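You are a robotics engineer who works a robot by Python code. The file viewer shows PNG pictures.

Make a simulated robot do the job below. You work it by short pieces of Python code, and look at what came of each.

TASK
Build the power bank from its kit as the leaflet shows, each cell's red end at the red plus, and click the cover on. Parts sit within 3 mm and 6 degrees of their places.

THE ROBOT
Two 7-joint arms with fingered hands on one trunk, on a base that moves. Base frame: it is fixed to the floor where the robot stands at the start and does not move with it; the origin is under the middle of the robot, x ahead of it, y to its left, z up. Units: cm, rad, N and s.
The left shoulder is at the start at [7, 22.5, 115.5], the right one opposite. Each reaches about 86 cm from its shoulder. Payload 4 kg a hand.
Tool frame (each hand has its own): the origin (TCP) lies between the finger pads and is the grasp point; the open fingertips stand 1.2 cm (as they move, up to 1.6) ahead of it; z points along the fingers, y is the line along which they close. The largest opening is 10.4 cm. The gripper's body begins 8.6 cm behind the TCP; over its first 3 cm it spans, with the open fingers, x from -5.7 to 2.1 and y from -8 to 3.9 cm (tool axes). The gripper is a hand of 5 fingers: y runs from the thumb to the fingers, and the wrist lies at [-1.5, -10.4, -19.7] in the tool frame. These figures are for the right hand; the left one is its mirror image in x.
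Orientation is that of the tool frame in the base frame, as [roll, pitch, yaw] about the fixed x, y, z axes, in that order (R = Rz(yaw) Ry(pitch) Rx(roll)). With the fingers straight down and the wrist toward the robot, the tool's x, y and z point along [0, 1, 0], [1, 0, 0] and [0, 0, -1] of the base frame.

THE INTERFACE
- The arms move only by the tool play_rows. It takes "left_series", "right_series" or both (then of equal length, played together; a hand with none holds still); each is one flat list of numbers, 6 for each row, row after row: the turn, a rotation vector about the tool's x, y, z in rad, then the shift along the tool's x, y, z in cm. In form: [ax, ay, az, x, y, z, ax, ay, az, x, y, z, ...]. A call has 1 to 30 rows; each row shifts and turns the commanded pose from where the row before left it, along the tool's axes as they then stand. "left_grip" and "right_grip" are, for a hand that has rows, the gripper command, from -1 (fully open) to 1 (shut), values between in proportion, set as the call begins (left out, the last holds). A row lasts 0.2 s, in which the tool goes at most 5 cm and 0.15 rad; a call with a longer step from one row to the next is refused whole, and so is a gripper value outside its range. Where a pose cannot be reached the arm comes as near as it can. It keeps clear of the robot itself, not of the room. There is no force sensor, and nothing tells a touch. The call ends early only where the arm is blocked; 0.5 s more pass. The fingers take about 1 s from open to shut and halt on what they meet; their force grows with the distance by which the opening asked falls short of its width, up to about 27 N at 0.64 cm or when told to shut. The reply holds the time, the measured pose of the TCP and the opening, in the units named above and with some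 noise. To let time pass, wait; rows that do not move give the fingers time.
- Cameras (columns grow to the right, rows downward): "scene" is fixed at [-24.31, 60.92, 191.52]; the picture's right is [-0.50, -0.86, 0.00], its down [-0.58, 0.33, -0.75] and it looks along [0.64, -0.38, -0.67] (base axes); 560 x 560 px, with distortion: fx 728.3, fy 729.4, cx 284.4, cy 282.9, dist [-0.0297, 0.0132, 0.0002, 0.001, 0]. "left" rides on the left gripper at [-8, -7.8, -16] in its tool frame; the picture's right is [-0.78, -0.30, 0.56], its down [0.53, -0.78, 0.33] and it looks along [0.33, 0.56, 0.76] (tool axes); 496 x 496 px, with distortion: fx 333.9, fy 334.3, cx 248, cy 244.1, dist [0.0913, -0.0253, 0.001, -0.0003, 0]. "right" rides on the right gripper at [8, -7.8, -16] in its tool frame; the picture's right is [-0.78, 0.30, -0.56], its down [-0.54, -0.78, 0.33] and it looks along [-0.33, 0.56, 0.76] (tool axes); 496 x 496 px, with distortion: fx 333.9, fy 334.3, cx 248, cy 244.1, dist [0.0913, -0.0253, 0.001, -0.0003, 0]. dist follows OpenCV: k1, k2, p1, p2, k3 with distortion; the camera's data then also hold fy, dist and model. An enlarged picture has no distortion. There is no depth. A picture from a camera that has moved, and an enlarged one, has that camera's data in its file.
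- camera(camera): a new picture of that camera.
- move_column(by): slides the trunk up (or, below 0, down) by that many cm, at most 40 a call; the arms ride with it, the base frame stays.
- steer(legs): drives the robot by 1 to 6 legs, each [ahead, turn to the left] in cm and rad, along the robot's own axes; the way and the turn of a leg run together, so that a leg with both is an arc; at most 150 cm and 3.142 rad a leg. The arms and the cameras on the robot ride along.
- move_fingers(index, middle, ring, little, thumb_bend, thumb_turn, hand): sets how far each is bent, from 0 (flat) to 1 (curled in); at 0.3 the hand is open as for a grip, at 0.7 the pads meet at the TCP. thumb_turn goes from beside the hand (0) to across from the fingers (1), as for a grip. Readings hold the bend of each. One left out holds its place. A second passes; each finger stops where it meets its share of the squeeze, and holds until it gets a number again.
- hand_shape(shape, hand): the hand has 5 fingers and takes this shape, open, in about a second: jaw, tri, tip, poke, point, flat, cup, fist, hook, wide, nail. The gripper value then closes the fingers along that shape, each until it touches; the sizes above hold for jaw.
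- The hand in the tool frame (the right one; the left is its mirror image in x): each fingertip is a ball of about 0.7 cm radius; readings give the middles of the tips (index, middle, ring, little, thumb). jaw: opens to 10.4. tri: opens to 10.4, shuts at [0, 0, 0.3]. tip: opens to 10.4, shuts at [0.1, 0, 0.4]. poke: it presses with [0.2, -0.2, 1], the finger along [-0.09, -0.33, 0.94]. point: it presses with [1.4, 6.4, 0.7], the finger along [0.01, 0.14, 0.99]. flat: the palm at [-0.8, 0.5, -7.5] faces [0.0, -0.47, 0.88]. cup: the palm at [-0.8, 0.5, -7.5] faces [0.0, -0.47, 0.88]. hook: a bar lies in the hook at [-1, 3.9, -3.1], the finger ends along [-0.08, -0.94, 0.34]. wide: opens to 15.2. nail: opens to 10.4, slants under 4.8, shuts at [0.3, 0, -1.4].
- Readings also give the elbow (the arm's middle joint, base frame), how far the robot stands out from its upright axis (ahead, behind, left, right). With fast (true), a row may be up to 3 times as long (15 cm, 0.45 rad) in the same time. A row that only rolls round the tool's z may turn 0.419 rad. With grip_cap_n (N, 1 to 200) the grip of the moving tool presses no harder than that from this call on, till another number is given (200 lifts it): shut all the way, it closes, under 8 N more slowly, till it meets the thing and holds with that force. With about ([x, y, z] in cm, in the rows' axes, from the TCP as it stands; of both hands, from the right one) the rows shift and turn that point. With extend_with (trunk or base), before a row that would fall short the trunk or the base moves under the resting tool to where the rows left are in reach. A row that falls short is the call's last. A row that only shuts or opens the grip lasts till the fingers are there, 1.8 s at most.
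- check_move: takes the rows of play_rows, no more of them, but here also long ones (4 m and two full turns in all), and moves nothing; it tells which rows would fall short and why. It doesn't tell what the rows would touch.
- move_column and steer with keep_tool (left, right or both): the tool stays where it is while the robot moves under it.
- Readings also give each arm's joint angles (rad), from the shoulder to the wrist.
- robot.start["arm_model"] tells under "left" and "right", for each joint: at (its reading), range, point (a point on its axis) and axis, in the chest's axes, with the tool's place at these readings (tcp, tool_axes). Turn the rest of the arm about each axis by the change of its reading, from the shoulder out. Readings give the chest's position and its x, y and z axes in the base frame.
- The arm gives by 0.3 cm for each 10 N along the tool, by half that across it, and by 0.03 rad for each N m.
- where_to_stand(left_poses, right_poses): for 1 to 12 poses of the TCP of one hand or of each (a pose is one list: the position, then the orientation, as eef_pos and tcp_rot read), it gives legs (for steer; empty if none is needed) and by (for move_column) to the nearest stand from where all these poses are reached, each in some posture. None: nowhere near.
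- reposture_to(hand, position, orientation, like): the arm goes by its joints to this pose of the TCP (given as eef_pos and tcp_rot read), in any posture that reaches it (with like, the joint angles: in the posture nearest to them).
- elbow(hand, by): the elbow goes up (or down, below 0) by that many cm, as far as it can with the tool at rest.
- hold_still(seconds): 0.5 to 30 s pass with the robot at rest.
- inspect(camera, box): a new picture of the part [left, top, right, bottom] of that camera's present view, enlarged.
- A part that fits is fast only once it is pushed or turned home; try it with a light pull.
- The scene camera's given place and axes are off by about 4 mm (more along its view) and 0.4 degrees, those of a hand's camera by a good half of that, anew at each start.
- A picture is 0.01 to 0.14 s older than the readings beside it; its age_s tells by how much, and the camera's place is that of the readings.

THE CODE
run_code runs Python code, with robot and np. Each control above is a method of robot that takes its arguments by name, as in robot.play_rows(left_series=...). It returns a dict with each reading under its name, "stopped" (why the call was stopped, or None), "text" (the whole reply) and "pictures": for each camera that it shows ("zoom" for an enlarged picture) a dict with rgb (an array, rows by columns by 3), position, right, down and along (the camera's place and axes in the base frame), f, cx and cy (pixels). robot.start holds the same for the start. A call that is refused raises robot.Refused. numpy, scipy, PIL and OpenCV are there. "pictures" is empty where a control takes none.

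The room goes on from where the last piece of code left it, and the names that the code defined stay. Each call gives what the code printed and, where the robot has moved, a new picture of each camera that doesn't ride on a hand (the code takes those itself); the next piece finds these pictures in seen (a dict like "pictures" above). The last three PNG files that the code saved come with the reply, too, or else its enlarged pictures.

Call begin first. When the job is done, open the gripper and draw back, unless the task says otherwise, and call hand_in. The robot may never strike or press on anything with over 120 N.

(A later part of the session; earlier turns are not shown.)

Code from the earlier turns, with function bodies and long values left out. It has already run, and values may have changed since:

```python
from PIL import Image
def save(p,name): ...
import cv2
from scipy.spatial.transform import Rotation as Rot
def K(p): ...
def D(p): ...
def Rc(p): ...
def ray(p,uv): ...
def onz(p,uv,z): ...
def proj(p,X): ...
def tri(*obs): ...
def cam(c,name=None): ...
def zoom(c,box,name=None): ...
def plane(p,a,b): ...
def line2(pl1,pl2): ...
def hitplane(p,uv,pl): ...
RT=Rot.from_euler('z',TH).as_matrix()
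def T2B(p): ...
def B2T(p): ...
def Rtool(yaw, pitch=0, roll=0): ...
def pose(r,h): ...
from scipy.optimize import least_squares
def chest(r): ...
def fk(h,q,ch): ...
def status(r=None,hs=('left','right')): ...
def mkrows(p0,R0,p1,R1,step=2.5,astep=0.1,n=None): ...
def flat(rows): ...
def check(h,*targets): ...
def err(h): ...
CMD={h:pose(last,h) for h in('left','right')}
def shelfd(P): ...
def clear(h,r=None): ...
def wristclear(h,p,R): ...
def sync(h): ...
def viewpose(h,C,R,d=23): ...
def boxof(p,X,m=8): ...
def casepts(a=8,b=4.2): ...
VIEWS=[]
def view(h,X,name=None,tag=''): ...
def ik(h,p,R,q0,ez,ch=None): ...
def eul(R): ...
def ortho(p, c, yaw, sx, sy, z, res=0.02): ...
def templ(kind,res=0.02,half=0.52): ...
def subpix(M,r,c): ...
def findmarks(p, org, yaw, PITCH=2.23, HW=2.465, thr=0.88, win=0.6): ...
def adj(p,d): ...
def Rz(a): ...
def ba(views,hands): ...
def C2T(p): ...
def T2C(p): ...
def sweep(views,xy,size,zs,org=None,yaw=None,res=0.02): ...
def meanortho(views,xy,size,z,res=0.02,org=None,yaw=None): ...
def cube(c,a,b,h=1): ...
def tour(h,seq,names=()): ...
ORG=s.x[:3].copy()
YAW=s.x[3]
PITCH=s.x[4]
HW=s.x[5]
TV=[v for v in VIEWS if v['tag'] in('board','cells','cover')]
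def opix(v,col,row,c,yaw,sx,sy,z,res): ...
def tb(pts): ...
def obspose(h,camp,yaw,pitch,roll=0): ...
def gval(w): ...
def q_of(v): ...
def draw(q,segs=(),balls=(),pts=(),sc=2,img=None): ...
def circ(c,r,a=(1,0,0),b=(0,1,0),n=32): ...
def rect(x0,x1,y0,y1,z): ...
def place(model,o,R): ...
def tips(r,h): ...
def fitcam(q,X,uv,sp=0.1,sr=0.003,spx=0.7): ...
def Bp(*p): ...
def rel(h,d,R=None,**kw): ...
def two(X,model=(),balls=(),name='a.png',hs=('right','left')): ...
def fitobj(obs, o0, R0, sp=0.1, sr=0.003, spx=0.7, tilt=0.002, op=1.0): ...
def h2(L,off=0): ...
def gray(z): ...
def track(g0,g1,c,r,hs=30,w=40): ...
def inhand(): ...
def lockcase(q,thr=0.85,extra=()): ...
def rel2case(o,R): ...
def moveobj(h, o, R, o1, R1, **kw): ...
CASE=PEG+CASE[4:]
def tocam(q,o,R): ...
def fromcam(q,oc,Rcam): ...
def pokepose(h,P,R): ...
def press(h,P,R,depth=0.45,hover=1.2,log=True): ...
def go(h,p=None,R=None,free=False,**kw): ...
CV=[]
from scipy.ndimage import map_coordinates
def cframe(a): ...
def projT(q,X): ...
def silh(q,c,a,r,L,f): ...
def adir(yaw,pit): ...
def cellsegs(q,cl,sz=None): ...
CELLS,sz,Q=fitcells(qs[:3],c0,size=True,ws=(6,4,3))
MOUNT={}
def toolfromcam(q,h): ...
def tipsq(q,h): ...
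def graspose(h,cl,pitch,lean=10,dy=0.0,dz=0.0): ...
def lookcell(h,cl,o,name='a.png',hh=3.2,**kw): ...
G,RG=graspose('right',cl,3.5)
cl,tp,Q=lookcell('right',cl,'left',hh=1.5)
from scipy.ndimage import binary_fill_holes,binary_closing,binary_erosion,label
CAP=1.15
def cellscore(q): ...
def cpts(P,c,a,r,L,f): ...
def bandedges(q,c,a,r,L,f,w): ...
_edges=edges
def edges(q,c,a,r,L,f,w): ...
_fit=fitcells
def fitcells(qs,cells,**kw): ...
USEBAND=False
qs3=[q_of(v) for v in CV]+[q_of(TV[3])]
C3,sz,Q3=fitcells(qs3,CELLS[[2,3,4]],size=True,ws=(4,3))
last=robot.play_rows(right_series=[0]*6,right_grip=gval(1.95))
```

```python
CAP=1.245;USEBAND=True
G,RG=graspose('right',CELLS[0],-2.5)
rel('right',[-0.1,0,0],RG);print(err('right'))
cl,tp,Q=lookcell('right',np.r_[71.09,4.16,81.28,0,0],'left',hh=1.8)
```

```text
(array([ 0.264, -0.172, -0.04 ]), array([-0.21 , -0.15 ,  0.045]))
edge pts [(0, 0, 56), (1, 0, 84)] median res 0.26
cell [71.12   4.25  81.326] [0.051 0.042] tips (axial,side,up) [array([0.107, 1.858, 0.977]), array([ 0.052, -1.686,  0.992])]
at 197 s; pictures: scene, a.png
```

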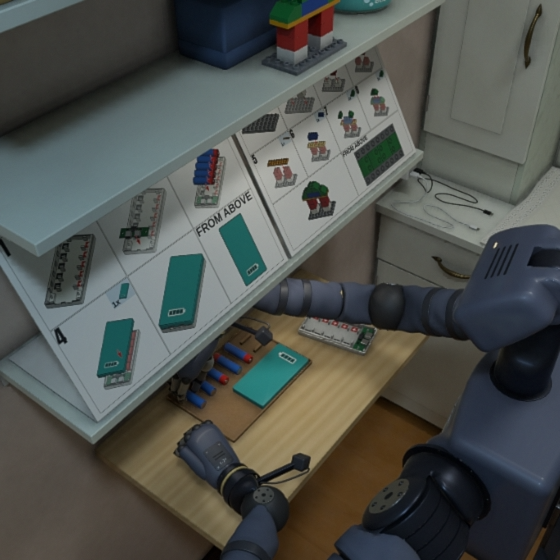

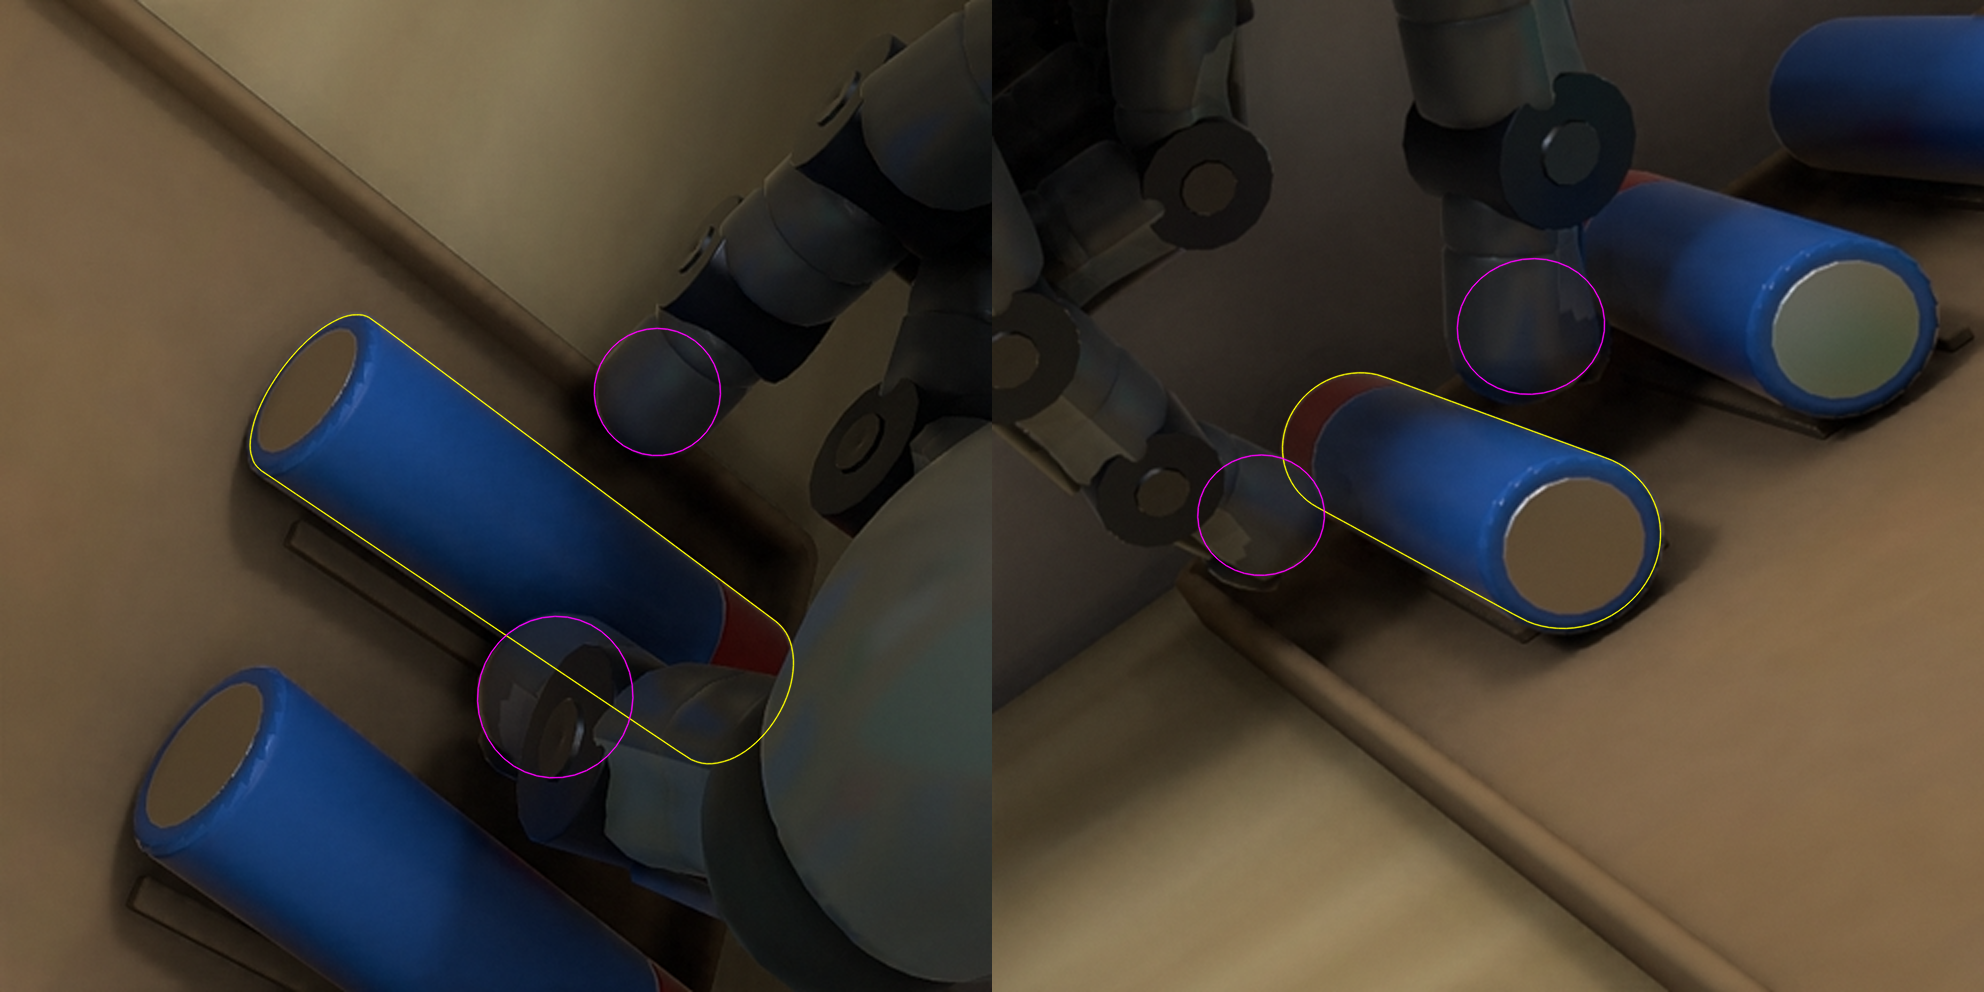

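```python
rel('right',[-0.08,-0.05,-1.05],step=0.3);print(err('right'),last['right_fingertips'])
cl,tp,Q=lookcell('right',cl,'left',hh=1.2)
```

```text
(array([ 0.155, -0.108,  0.11 ]), array([-0.21 , -0.15 ,  0.045])) [[-0.02, 1.75, 0.48], [-0.79, -0.44, -4.85], [-2.51, -0.65, -5.63], [-3.58, -0.84, -6.15], [0.02, -1.79, 0.31]]
edge pts [(0, 0, 41), (1, 0, 73)] median res 0.44
cell [71.113  4.213 81.263] [-0.098  0.026] tips (axial,side,up) [array([-0.041,  1.801,  0.081]), array([-0.089, -1.743,  0.099])]
at 198 s; pictures: scene, a.png
```

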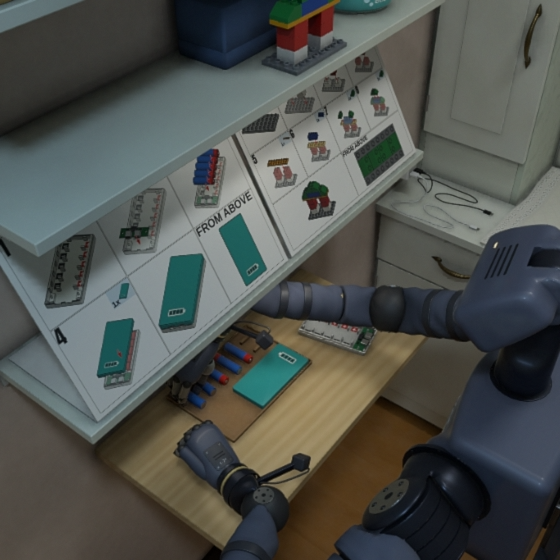

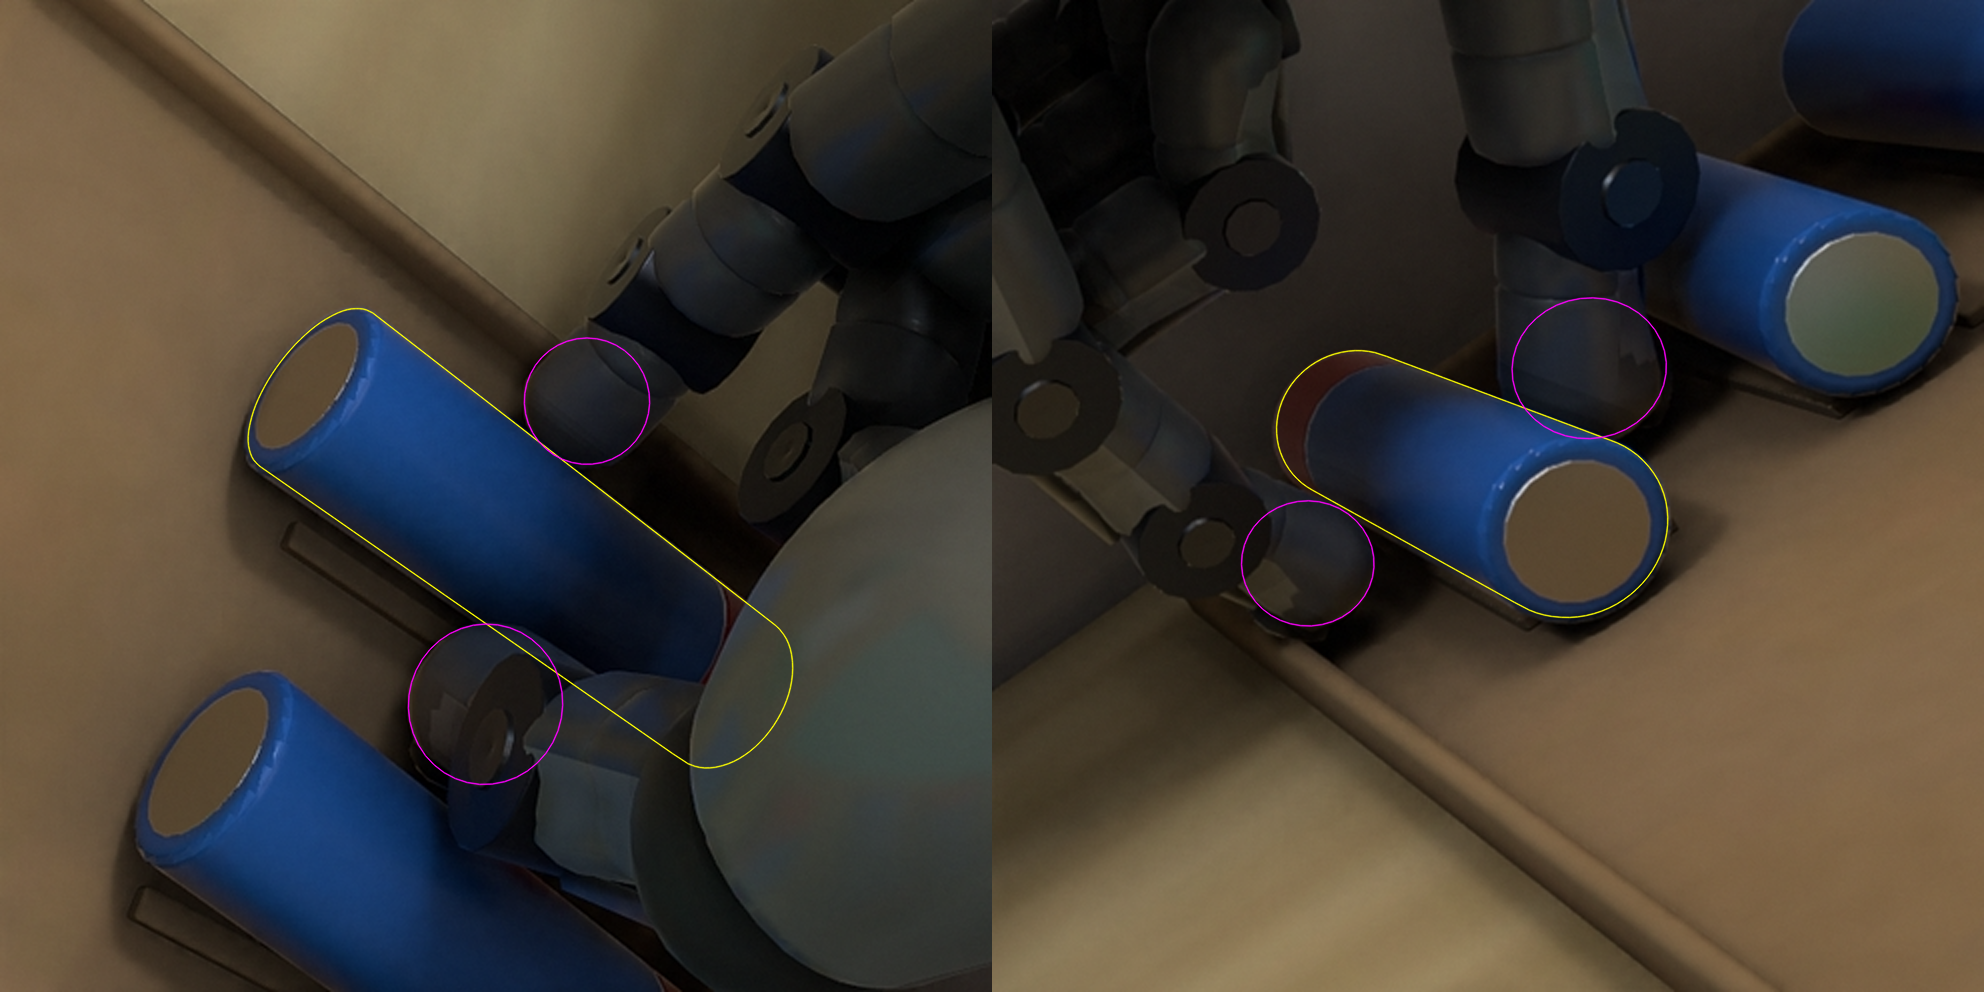

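```python
rel('right',[0,0,-0.15],step=0.3)
last=robot.play_rows(right_series=[0]*6,right_grip=1,grip_cap_n=6);print(last['right_width'],last['right_fingertips'],err('right'))
last=robot.play_rows(right_series=[0]*12);print(last['right_width'],last['right_fingertips'],err('right'))
rel('right',[0,0,0.8],step=0.3);print(last['right_width'],err('right'))
cl1,tp,Q=lookcell('right',cl+[0,0,0.6,0,0],'left',hh=1.2,tiltsd=0.1)
last=robot.hold_still(seconds=4);print(last['right_width'])
cl1,tp,Q=lookcell('right',cl1,'left',hh=1.2,tiltsd=0.1)
```

```text
0.93 [[0.09, 1.36, 0.51], [-0.79, -0.44, -4.85], [-2.51, -0.65, -5.63], [-3.58, -0.84, -6.15], [0.05, -1.72, 0.41]] (array([ 0.129, -0.118,  0.28 ]), array([-0.267, -0.265,  0.092]))
1.07 [[0.03, 1.14, 0.37], [-0.88, -0.31, -5.63], [-2.46, -0.67, -6.34], [-3.57, -0.71, -6.83], [0.03, -1.63, 0.33]] (array([ 0.134, -0.131,  0.24 ]), array([-0.267, -0.265,  0.092]))
1.18 (array([ 0.159,  0.162, -0.02 ]), array([-0.21 , -0.15 ,  0.045]))
edge pts [(0, 0, 46), (1, 0, 73)] median res 0.51
cell [70.923  4.451 81.928] [-0.427 -1.078] tips (axial,side,up) [array([-0.129,  1.289,  0.071]), array([-0.007, -1.559, -0.017])]
1.18
edge pts [(0, 0, 41), (1, 0, 78)] median res 0.36
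cell [70.923  4.396 81.945] [-0.263 -1.063] tips (axial,side,up) [array([-0.117,  1.283,  0.067]), array([-0.007, -1.565, -0.022])]
at 205 s; pictures: scene, a.png
```

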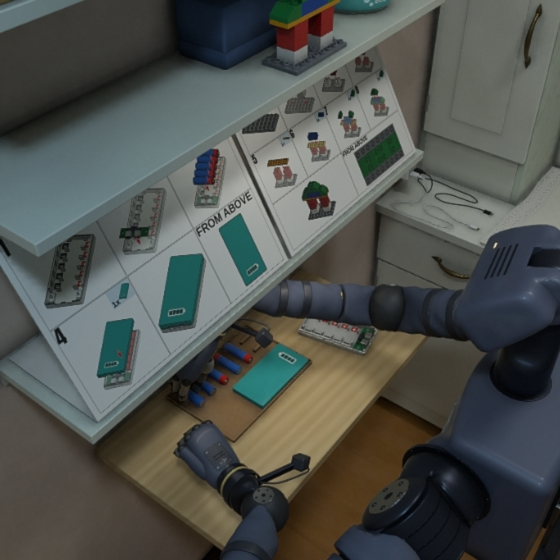

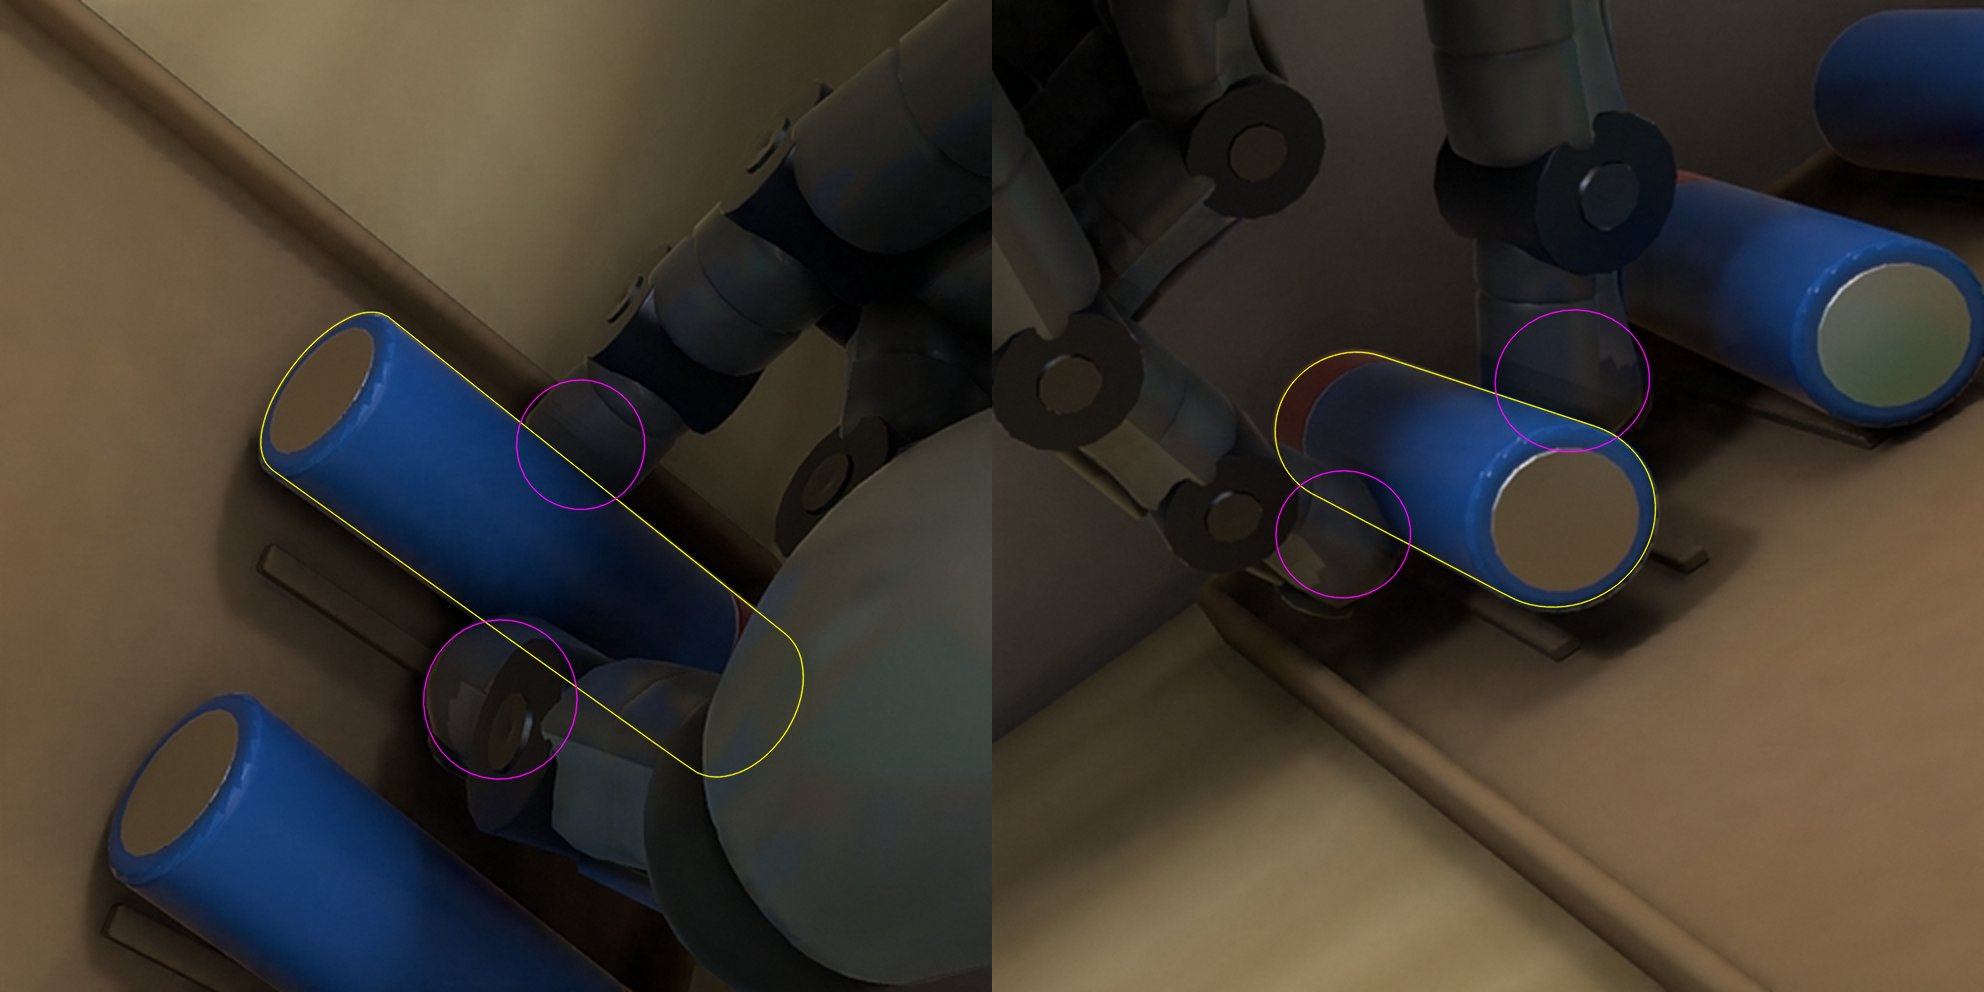

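```python
def cellR(cl): return np.array(cframe(adir(*cl[3:5]))).T
def slotpose(i,z,dy=0,tilt=0): return np.r_[C2T([(i-2)*PITCH,dy,z]),YAW-np.pi/2,np.radians(tilt)]
def cellmove(h,c0,c1,dphi=0):
    dR=RT@cellR(c1)@Rot.from_euler('x',-dphi,degrees=True).as_matrix()@cellR(c0).T@RT.T;p0,R0=CMD[h]
    return B2T(T2B(c1[:3])+dR@(p0-T2B(c0[:3]))),dR@R0
def incam(q,cl): return Rc(q).T@(T2B(cl[:3])-q['position']),Rc(q).T@RT@adir(*cl[3:5])
def outcam(q,ih):
    a=RT.T@Rc(q)@ih[1];return np.r_[B2T(q['position']+Rc(q)@ih[0]),np.arctan2(a[1],a[0]),np.arcsin(a[2])]
IH=incam(Q[0],cl1)
tS=cellmove('right',cl1,slotpose(4,3.6),-10);print(tS[0],(RT.T@tS[1])[:,2],wristclear('right',*tS))
pu=B2T(CMD['right'][0])+[0,0,2.5]
mid=([66.5,-12,84.7],Rtool(55,-7,-10))
print(check('right',(pu,CMD['right'][1]),mid,tS))
go('right',pu,step=0.7);go('right',*mid,step=1.3,astep=0.05);print(last['right_width'],clear('right'))
go('right',*tS,step=1.3,astep=0.05);status(hs=['right']);print(clear('right'),err('right'))
tO=obspose('left',(35,-16,91.5),-20,-45);print(tO[0],check('left',tO))
```

```text
[ 64.483 -27.177  84.197] [ 0.247 -0.146 -0.958] (array([ 49.912, -27.849, 101.101]), 8.316558876730745)
every row is in reach
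right fingertips at the last pose, as now bent (base frame): [[71.3, 0.6, 84.2], [68.8, -0.8, 89.6], [69.2, -2.3, 90.6], [69.6, -3.2, 91.2], [69.0, -1.1, 83.6]]
1.0 5.0
right tcp [ 64.593 -27.367  84.39 ] yaw 12.2 z [0.253, -0.147, -0.956] w 0.85 wrist [ 49.834 -28.013 100.982] elbow [ 31.237 -50.321  89.973] q [0.581, 0.826, -0.635, 2.168, 0.408, -1.381, 0.602]
base [11.09, -0.15, 0.392] chest [ 10.277  -4.299 108.51 ] stopped None t 212.9
8.5 (array([ 0.11 , -0.189,  0.193]), array([-0.125, -0.279,  0.248]))
[ 53.55  -14.238  85.702] every row is in reach
left fingertips at the last pose, as now bent (base frame): [[50.5, 6.6, 89.7], [50.3, 8.2, 89.6], [49.8, 9.5, 89.7], [49.4, 10.8, 90.1], [55.0, 5.4, 88.6]]
at 213 s; pictures: scene
```

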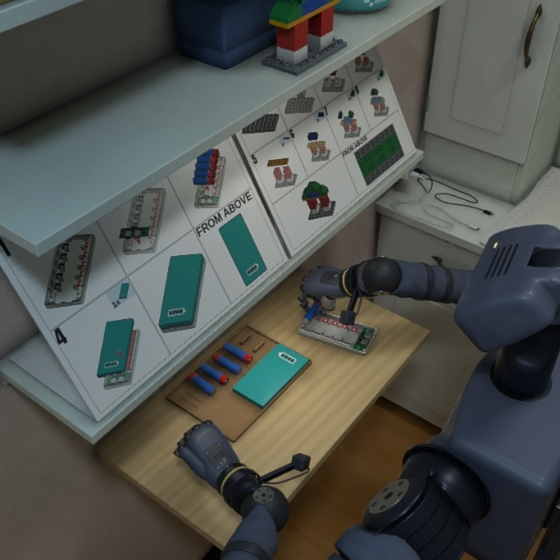

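```python
XS=[C2T([x,y,z]) for x in(-1,6.2) for y in(-3.9,3.9) for z in(0,4.5)]
view('right',XS,None,'x');q=lockcase(q_of(VIEWS[-1]));c=outcam(q,IH);print(T2C(c[:3]),np.degrees(c[3:]-[YAW-np.pi/2,0]),last['right_fingertips'])
Image.fromarray(draw(q,cellsegs(q,c),list(zip(tipsq(q,'right'),(0.68,0.75))))).save('a.png')
zoom('scene',[280,270,370,360],'b.png');
```

```text
marks [(2, -1), (3, -1)] [ 0.086  0.133 -0.053] maxres 0.25
[ 4.406 -0.248  3.588] [0.206 0.229] [[0.08, 1.41, 0.56], [-0.81, -0.28, -5.37], [-2.47, -0.59, -6.11], [-3.72, -0.74, -6.6], [0.1, -1.6, 0.42]]
at 213 s; pictures: a.png, b.png
```

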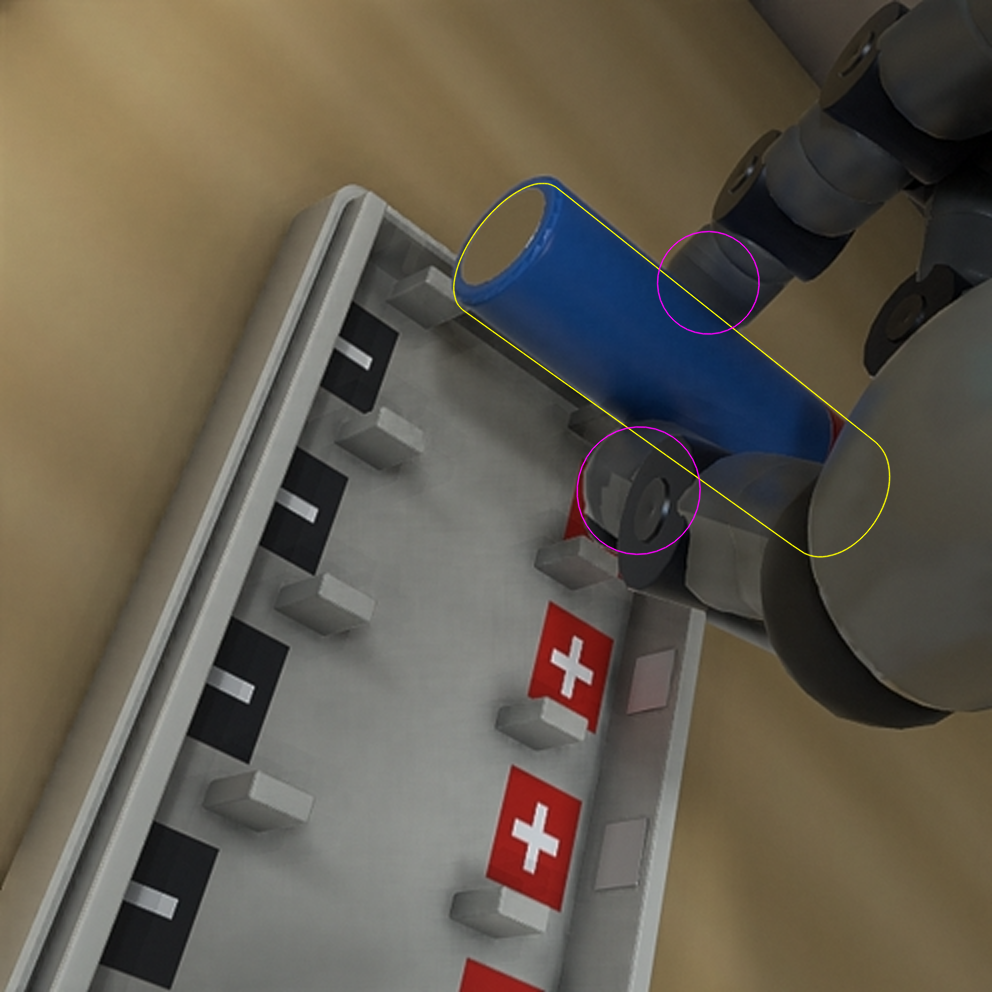

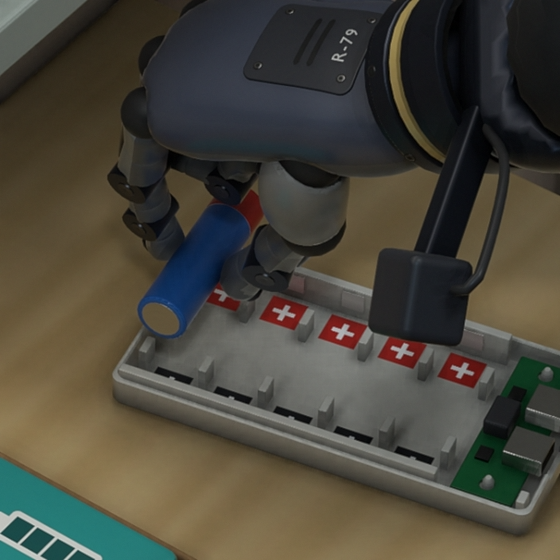

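```python
go('left',*tO,free=True,step=2.5);status(hs=['left']);print(clear('left'))
def lookslot(h,o,c0,i,name='a.png',hh=4.5,ws=(12,6,3)):
    x0=(i-2)*PITCH;XS=[C2T([x,y,z]) for x in(max(x0-6.5,-8.5),x0+1.5) for y in(-3.9,3.9) for z in(0,hh)];qs=[]
    for k in(h,o): view(k,XS,None,'x');qs.append(lock2(q_of(VIEWS[-1])))
    if c0 is None: c0=outcam(qs[0],IH)
    c,sz,Q=fitcells(qs,[c0],ws=ws,sp=0.01,sr=0.0003,tiltsd=0.1);c=c[0];a=adir(*c[3:])
    print('cell in case',T2C(c[:3])-[x0,0,0],'yaw,tilt',np.degrees([(c[3]-YAW+np.pi/2+np.pi)%(2*np.pi)-np.pi,c[4]]),'in-hand predicted',T2C(c0[:3])-[x0,0,0])
    Image.fromarray(np.hstack([draw(q,cellsegs(q,c)+place(CASE[4:7],ORG,Rz(YAW))) for q in Q])).save(name);return c,Q
lock2=lambda q:lockcase(q,0.8)
c,Q=lookslot('right','left',None,4)
```

```text
left tcp [ 53.493 -14.409  85.76 ] yaw -20.1 z [0.662, -0.241, -0.71] w 9.6 wrist [33.85  -5.747 92.358] elbow [38.425 23.711 83.627] q [0.698, 0.23, -1.489, 2.178, -0.62, -1.48, 1.218]
base [11.09, -0.15, 0.392] chest [ 10.298  -4.275 108.49 ] stopped None t 215.9
25.4
marks [(1, -1), (2, -1), (3, -1)] [ 0.078  0.127 -0.072] maxres 0.33
no marks
edge pts [(0, 0, 26), (1, 0, 78)] median res 0.25
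cell in case [-0.074  0.056  3.713] yaw,tilt [1.688 0.004] in-hand predicted [-0.012 -0.191  3.591]
at 216 s; pictures: scene, a.png
```

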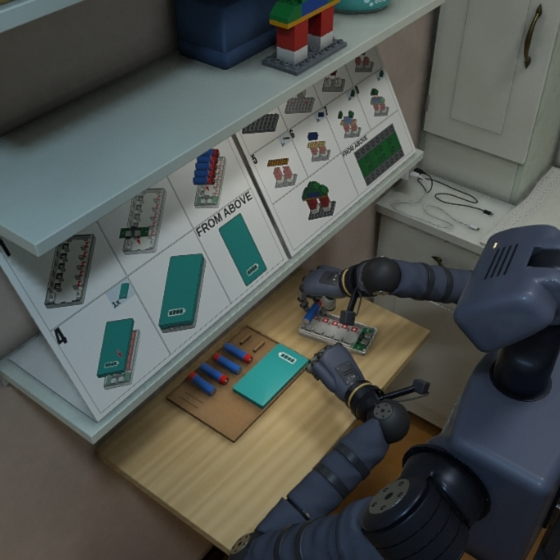

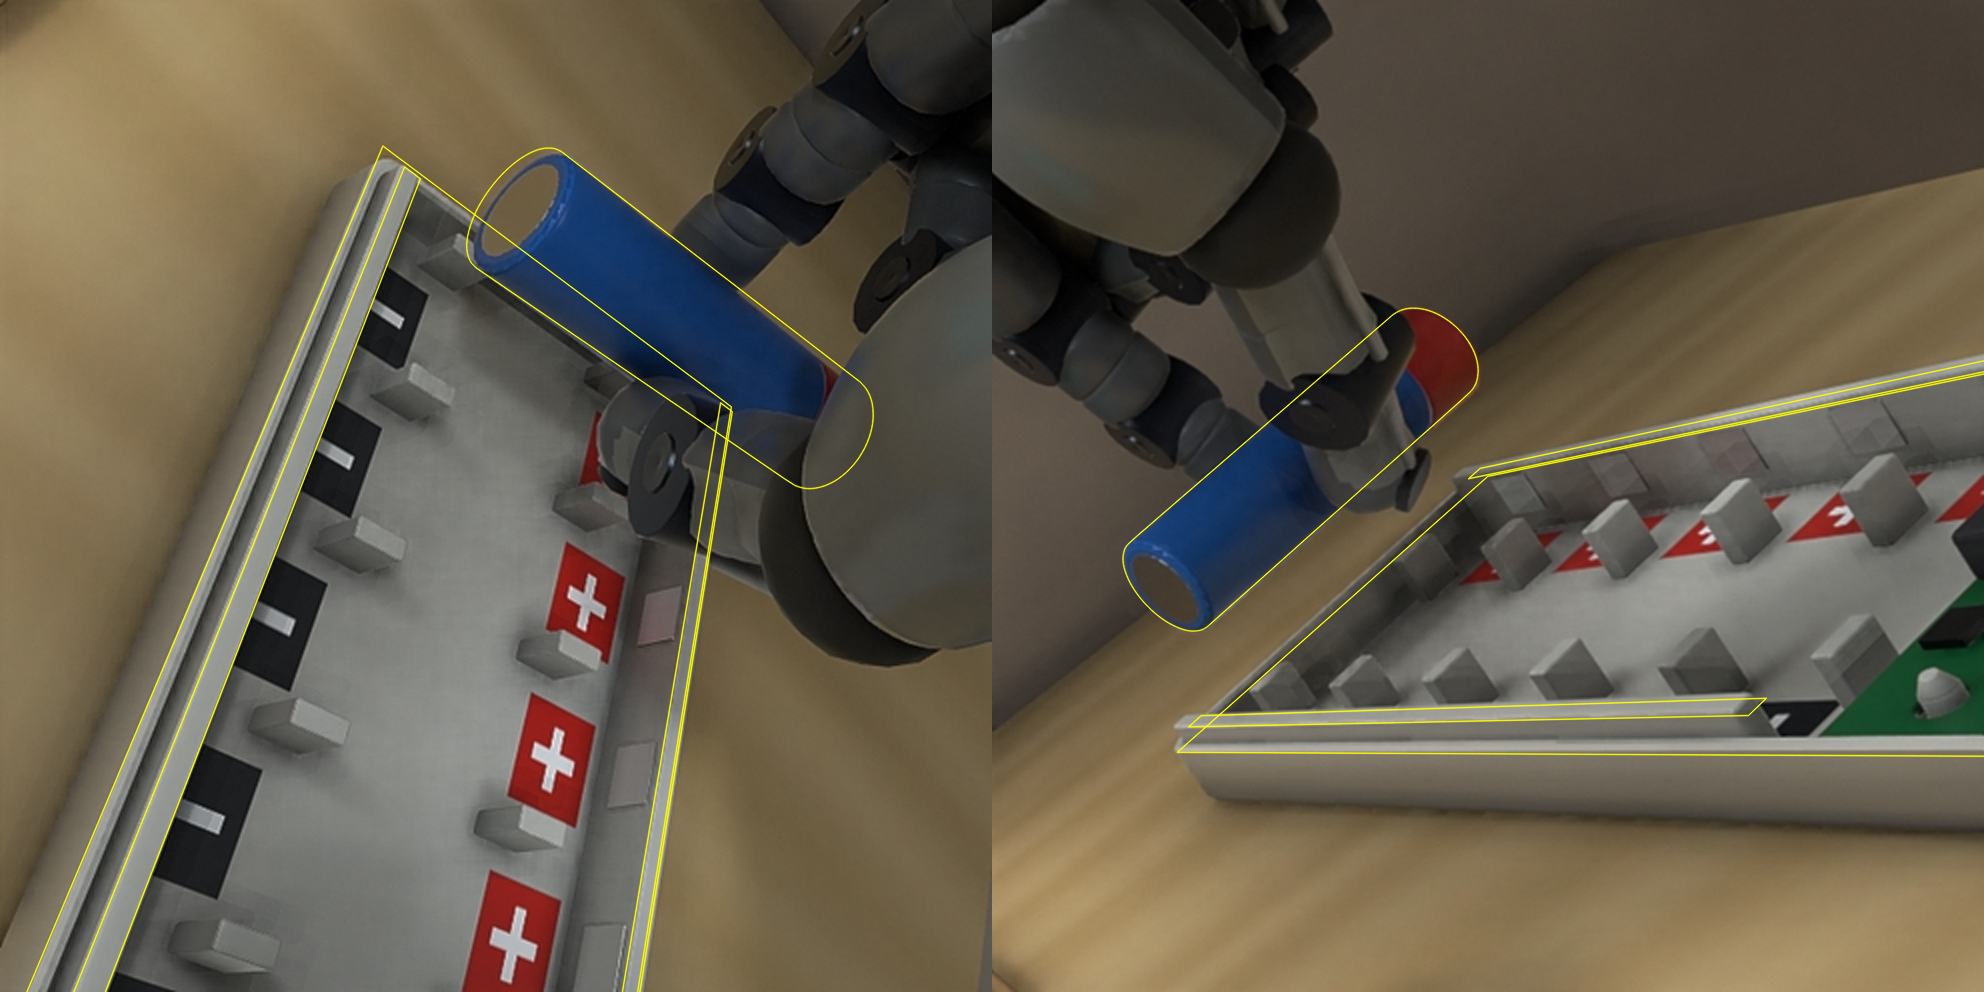

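```python
last=robot.elbow(hand='left',by=9.0);status(hs=['left'])
BOX=[(-5.7,5.75,3.32,3.62,0,1.22),(-5.7,5.75,-3.62,-3.32,0,1.22)]+[(x-.15,x+.15,s*1.8-.39,s*1.8+.39,0,0.85) for x in(-5.55,-3.33,-1.11,1.11,3.33,5.55) for s in(1,-1)]
BOX+=[(-8.9,5.85,3.7,3.9,-0.1,0.9),(-8.9,5.85,-3.9,-3.7,-0.1,0.9),(5.88,6.08,-3.7,3.7,-0.1,0.9),(-8.42,-6.27,-3.38,3.38,0.49,0.61),(-8.83,-7.465,0.45,1.73,0.61,1.27),(-8.83,-7.465,-1.73,-0.45,0.61,1.27),(-8.9,-8.63,3.11,3.63,0,1.22),(-8.9,-8.63,-3.63,-3.11,0,1.22)]
OCC=[(-7.25,-6.35,-.72,.72,0.61,1.2),(-9.15,-8.95,-3.7,3.7,-0.1,0.9)]
FILLED=set()
def modeledges():
    E=[]
    for b in BOX:
        x0,x1,y0,y1,z0,z1=b;top=rect(x0,x1,y0,y1,z1)
        for k in range(4):
            a,c=top[k],top[k+1]
            if b[4]==-0.1 and np.linalg.norm(a-c)<0.5: continue
            E.append((a,c))
            if b[4]==0: E.append((a,np.r_[a[:2],0.1]))
    for i in range(5):
        for s in(1,-1):
            t=rect((i-2)*PITCH-0.66,(i-2)*PITCH+0.66,s*HW-0.66,s*HW+0.66,0.005);E+=[(t[k],t[k+1]) for k in range(4)]
    P=[];T=[]
    for a,c in E:
        L=np.linalg.norm(c-a);n=max(1,int(L/0.17))
        for t in (np.arange(n)+0.5)/n: P.append(a+(c-a)*t);T.append((c-a)/L)
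    return np.array(P),np.array(T)
MP,MT=modeledges()
def visible(P,cam,boxes):
    d=cam-P;d/=np.linalg.norm(d,axis=1)[:,None];o=P+0.03*d;ok=np.ones(len(P),bool)
    for b in boxes:
        lo=np.array(b[0::2])+0.01;hi=np.array(b[1::2])-0.01;t1=(lo-o)/d;t2=(hi-o)/d
        tn=np.minimum(t1,t2).max(1);tf=np.maximum(t1,t2).min(1);ok&=~((tn<tf)&(tf>0))
    return ok
def edgelock(q,w0=16,verbose=True,boxes=None,model=None):
    mp,mt=model or (MP,MT)
    occ=BOX+OCC+[((i-2)*PITCH-0.85,(i-2)*PITCH+0.85,-3.25,3.25,0.2,1.7) for i in FILLED] if boxes is None else boxes
    ok=visible(mp,T2C(B2T(q['position'])),occ);X=ORG+mp[ok]@Rz(YAW).T;T=mt[ok]@Rz(YAW).T
    im=cv2.GaussianBlur(np.log(q['rgb'].astype(np.float32)+20),(0,0),0.9);gx=cv2.Sobel(im,cv2.CV_32F,1,0)/8;gy=cv2.Sobel(im,cv2.CV_32F,0,1)/8
    sc=cellscore(q);bad=cv2.dilate(((q['_rb']<-0.2)&(sc>0.5)).astype(np.uint8),np.ones((7,7),np.uint8))
    def G(pts,N):
        g=np.stack([map_coordinates(gx[...,k],[pts[...,1],pts[...,0]],order=1)*N[...,0]+map_coordinates(gy[...,k],[pts[...,1],pts[...,0]],order=1)*N[...,1] for k in range(3)],-1)
        return np.linalg.norm(g,axis=-1)*(map_coordinates(bad,[pts[...,1],pts[...,0]],order=0)==0)
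    uv=projT(q,X);ins=(uv>8).all(1)&(uv<q['rgb'].shape[0]-8).all(1);X,T,uv=X[ins],T[ins],uv[ins]
    d=projT(q,X+0.01*T)-uv;N=np.c_[d[:,1],-d[:,0]];N/=np.linalg.norm(N,axis=1)[:,None]
    S=np.array([(a,b) for a in range(-w0,w0+1) for b in range(-w0,w0+1)],float)
    sco=np.sqrt(G(uv[None]+S[:,None],N[None]).clip(0,0.12)).mean(1);sh=S[sco.argmax()];e=np.zeros(6);cur=uv+sh
    for w in(3,2,1.5):
        t=np.arange(-w-0.5,w+0.51,0.25);V=G(cur[:,None]+N[:,None]*t[None,:,None],N[:,None]);k=V.argmax(1);good=(k>0)&(k<len(t)-1)&(V.max(1)>0.015)
        U=cur+N*t[k][:,None]
        s=least_squares(lambda e:np.r_[((projT(adj(q,e),X[good])-U[good])*N[good]).sum(1)/0.8,e[:3]/0.06,e[3:]/0.0015],e,loss='soft_l1',x_scale=[.1]*3+[.003]*3);e=s.x;cur=projT(adj(q,e),X)
    r=((cur-U)*N).sum(1)[good]
    if verbose: print('edgelock shift',sh,'pts',good.sum(),'of',len(X),'med res %.2f'%np.median(abs(r)),e[:3],np.degrees(e[3:]))
    q2=adj(q,e);q2['_X']=X[good];return q2
lock2=edgelock
c,Q=lookslot('right','left',None,4)
Image.fromarray(np.hstack([draw(q,cellsegs(q,c)+[[x,x+0.004] for x in q['_X']]) for q in Q])).save('a.png')
```

```text
left tcp [ 53.524 -14.466  85.74 ] yaw -20.1 z [0.662, -0.242, -0.709] w 9.6 wrist [33.883 -5.793 92.324] elbow [45.799 22.894 92.419] q [1.068, 0.206, -1.789, 2.176, -0.445, -1.672, 1.553]
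base [11.09, -0.15, 0.392] chest [ 10.293  -4.338 108.54 ] stopped None t 217.0
edgelock shift [-5. -8.] pts 616 of 762 med res 0.52 [ 0.158  0.158 -0.021] [-0.184  0.103  0.441]
edgelock shift [-9.  0.] pts 770 of 819 med res 0.51 [ 0.081  0.113 -0.028] [0.256 0.263 0.057]
edge pts [(0, 0, 44), (1, 0, 78)] median res 0.26
cell in case [ 0.037 -0.297  3.51 ] yaw,tilt [-0.374  0.356] in-hand predicted [-0.011 -0.301  3.569]
at 217 s; pictures: scene, a.png
```

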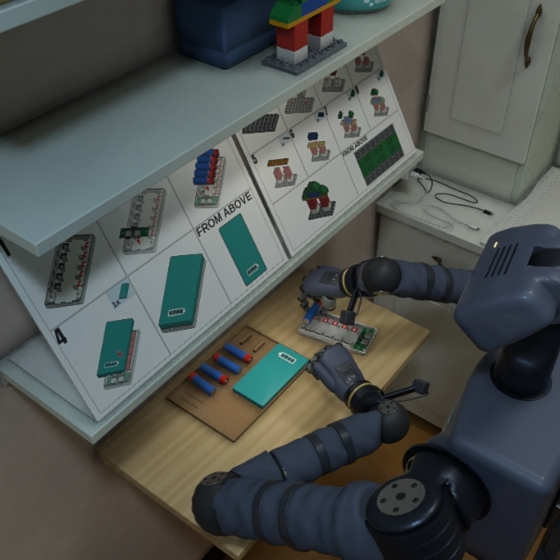

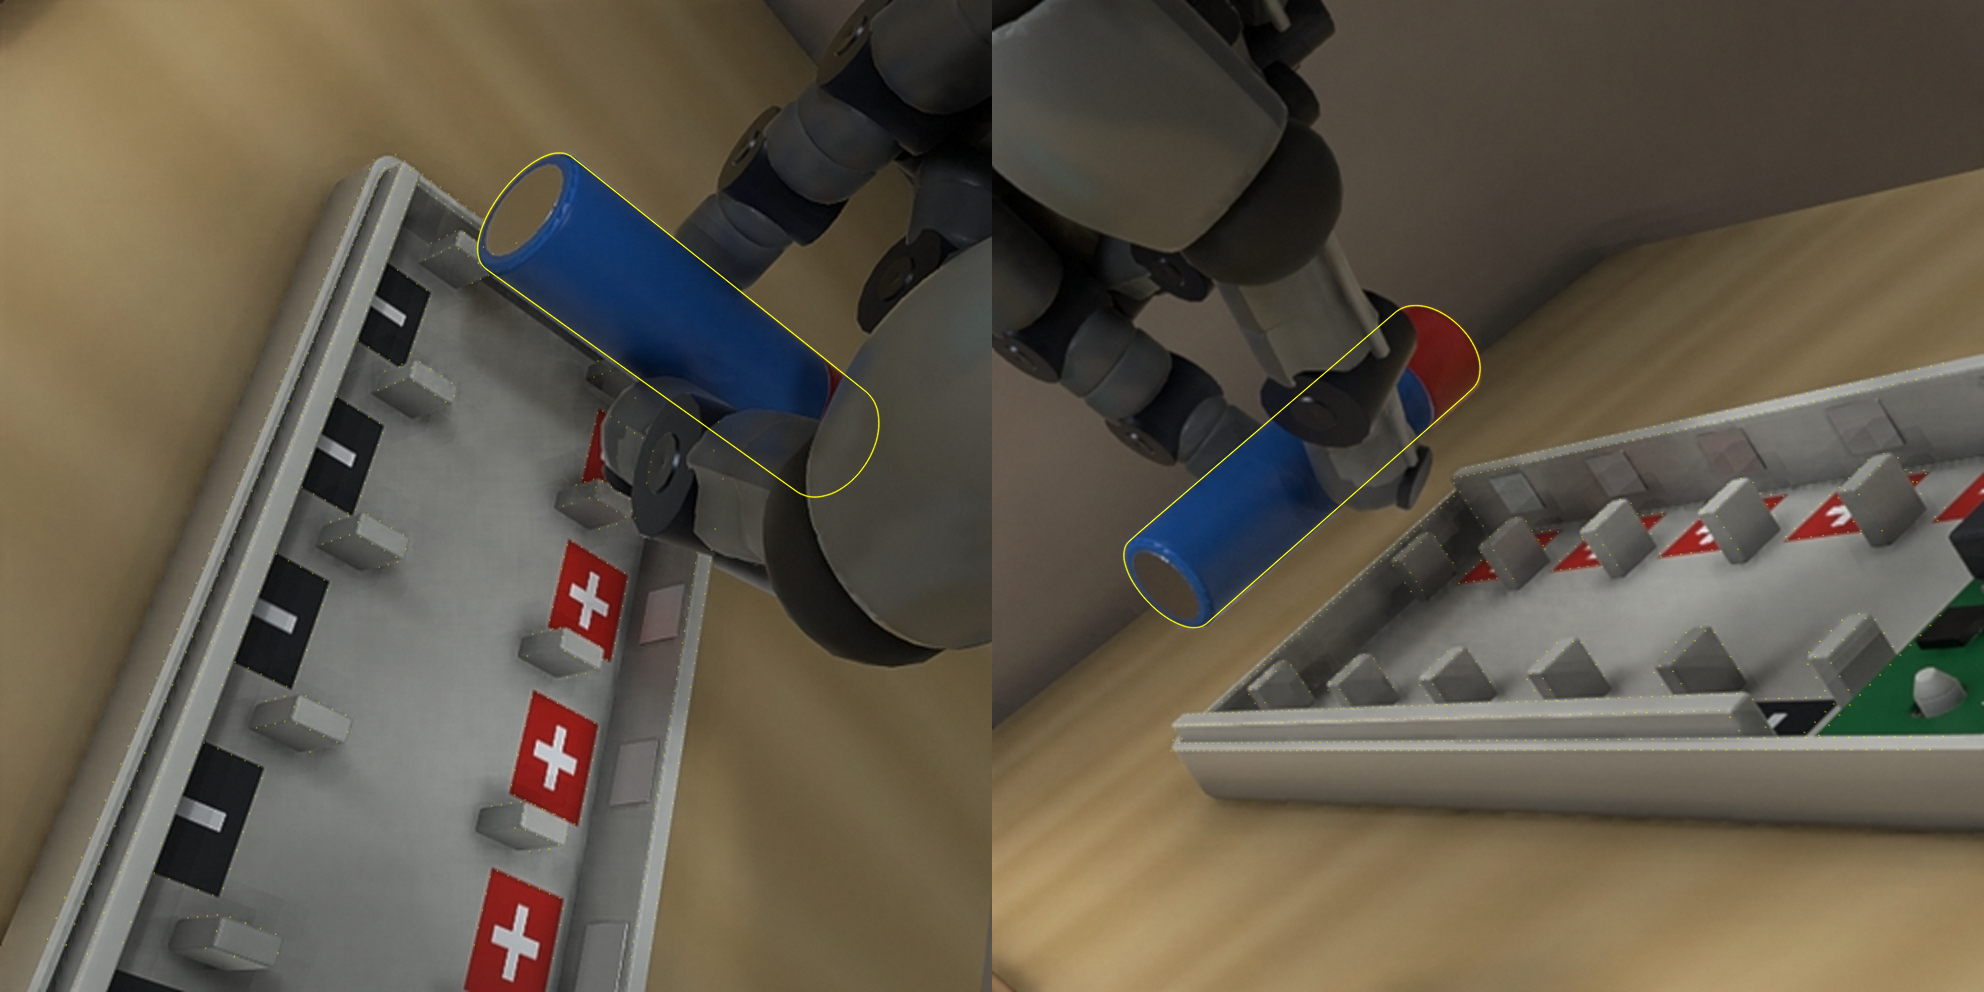

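```python
def updatecase(Q,raw):
    global ORG,YAW
    os=[];ys=[]
    for q,r in zip(Q,raw):
        dR=Rc(r)@Rc(q).T;o=B2T(r['position']+dR@(T2B(ORG)-q['position']));x=RT.T@dR@RT@Rz(YAW)[:,0];os.append(o);ys.append(np.arctan2(x[1],x[0]))
    print('case from views',np.array(os),np.degrees(ys));return np.mean(os,0),np.mean(ys)
o_,y_=updatecase(Q,[q_of(v) for v in VIEWS[-2:]])
IH=incam(Q[0],c)
t=cellmove('right',c,slotpose(4,2.4,0.03));go('right',*t,step=0.4);print(err('right'))
ORG[:2]=o_[:2];YAW=y_
c,Q=lookslot('right','left',None,4,hh=3.3)
```

```text
case from views [[ 60.265 -27.913  80.244]
 [ 60.284 -27.951  80.412]] [11.751 11.711]
(array([ 0.17 , -0.211, -0.049]), array([-0.116, -0.06 , -0.056]))
edgelock shift [-1.  5.] pts 549 of 752 med res 0.72 [ 0.016 -0.093  0.023] [-0.007 -0.005  0.105]
edgelock shift [-1. -4.] pts 711 of 819 med res 0.53 [ 0.058  0.123 -0.05 ] [ 0.043 -0.082  0.044]
edge pts [(0, 0, 38), (1, 0, 72)] median res 0.23
cell in case [-0.14   0.037  2.352] yaw,tilt [-0.062 -0.457] in-hand predicted [-0.076 -0.011  2.302]
at 218 s; pictures: scene, a.png
```

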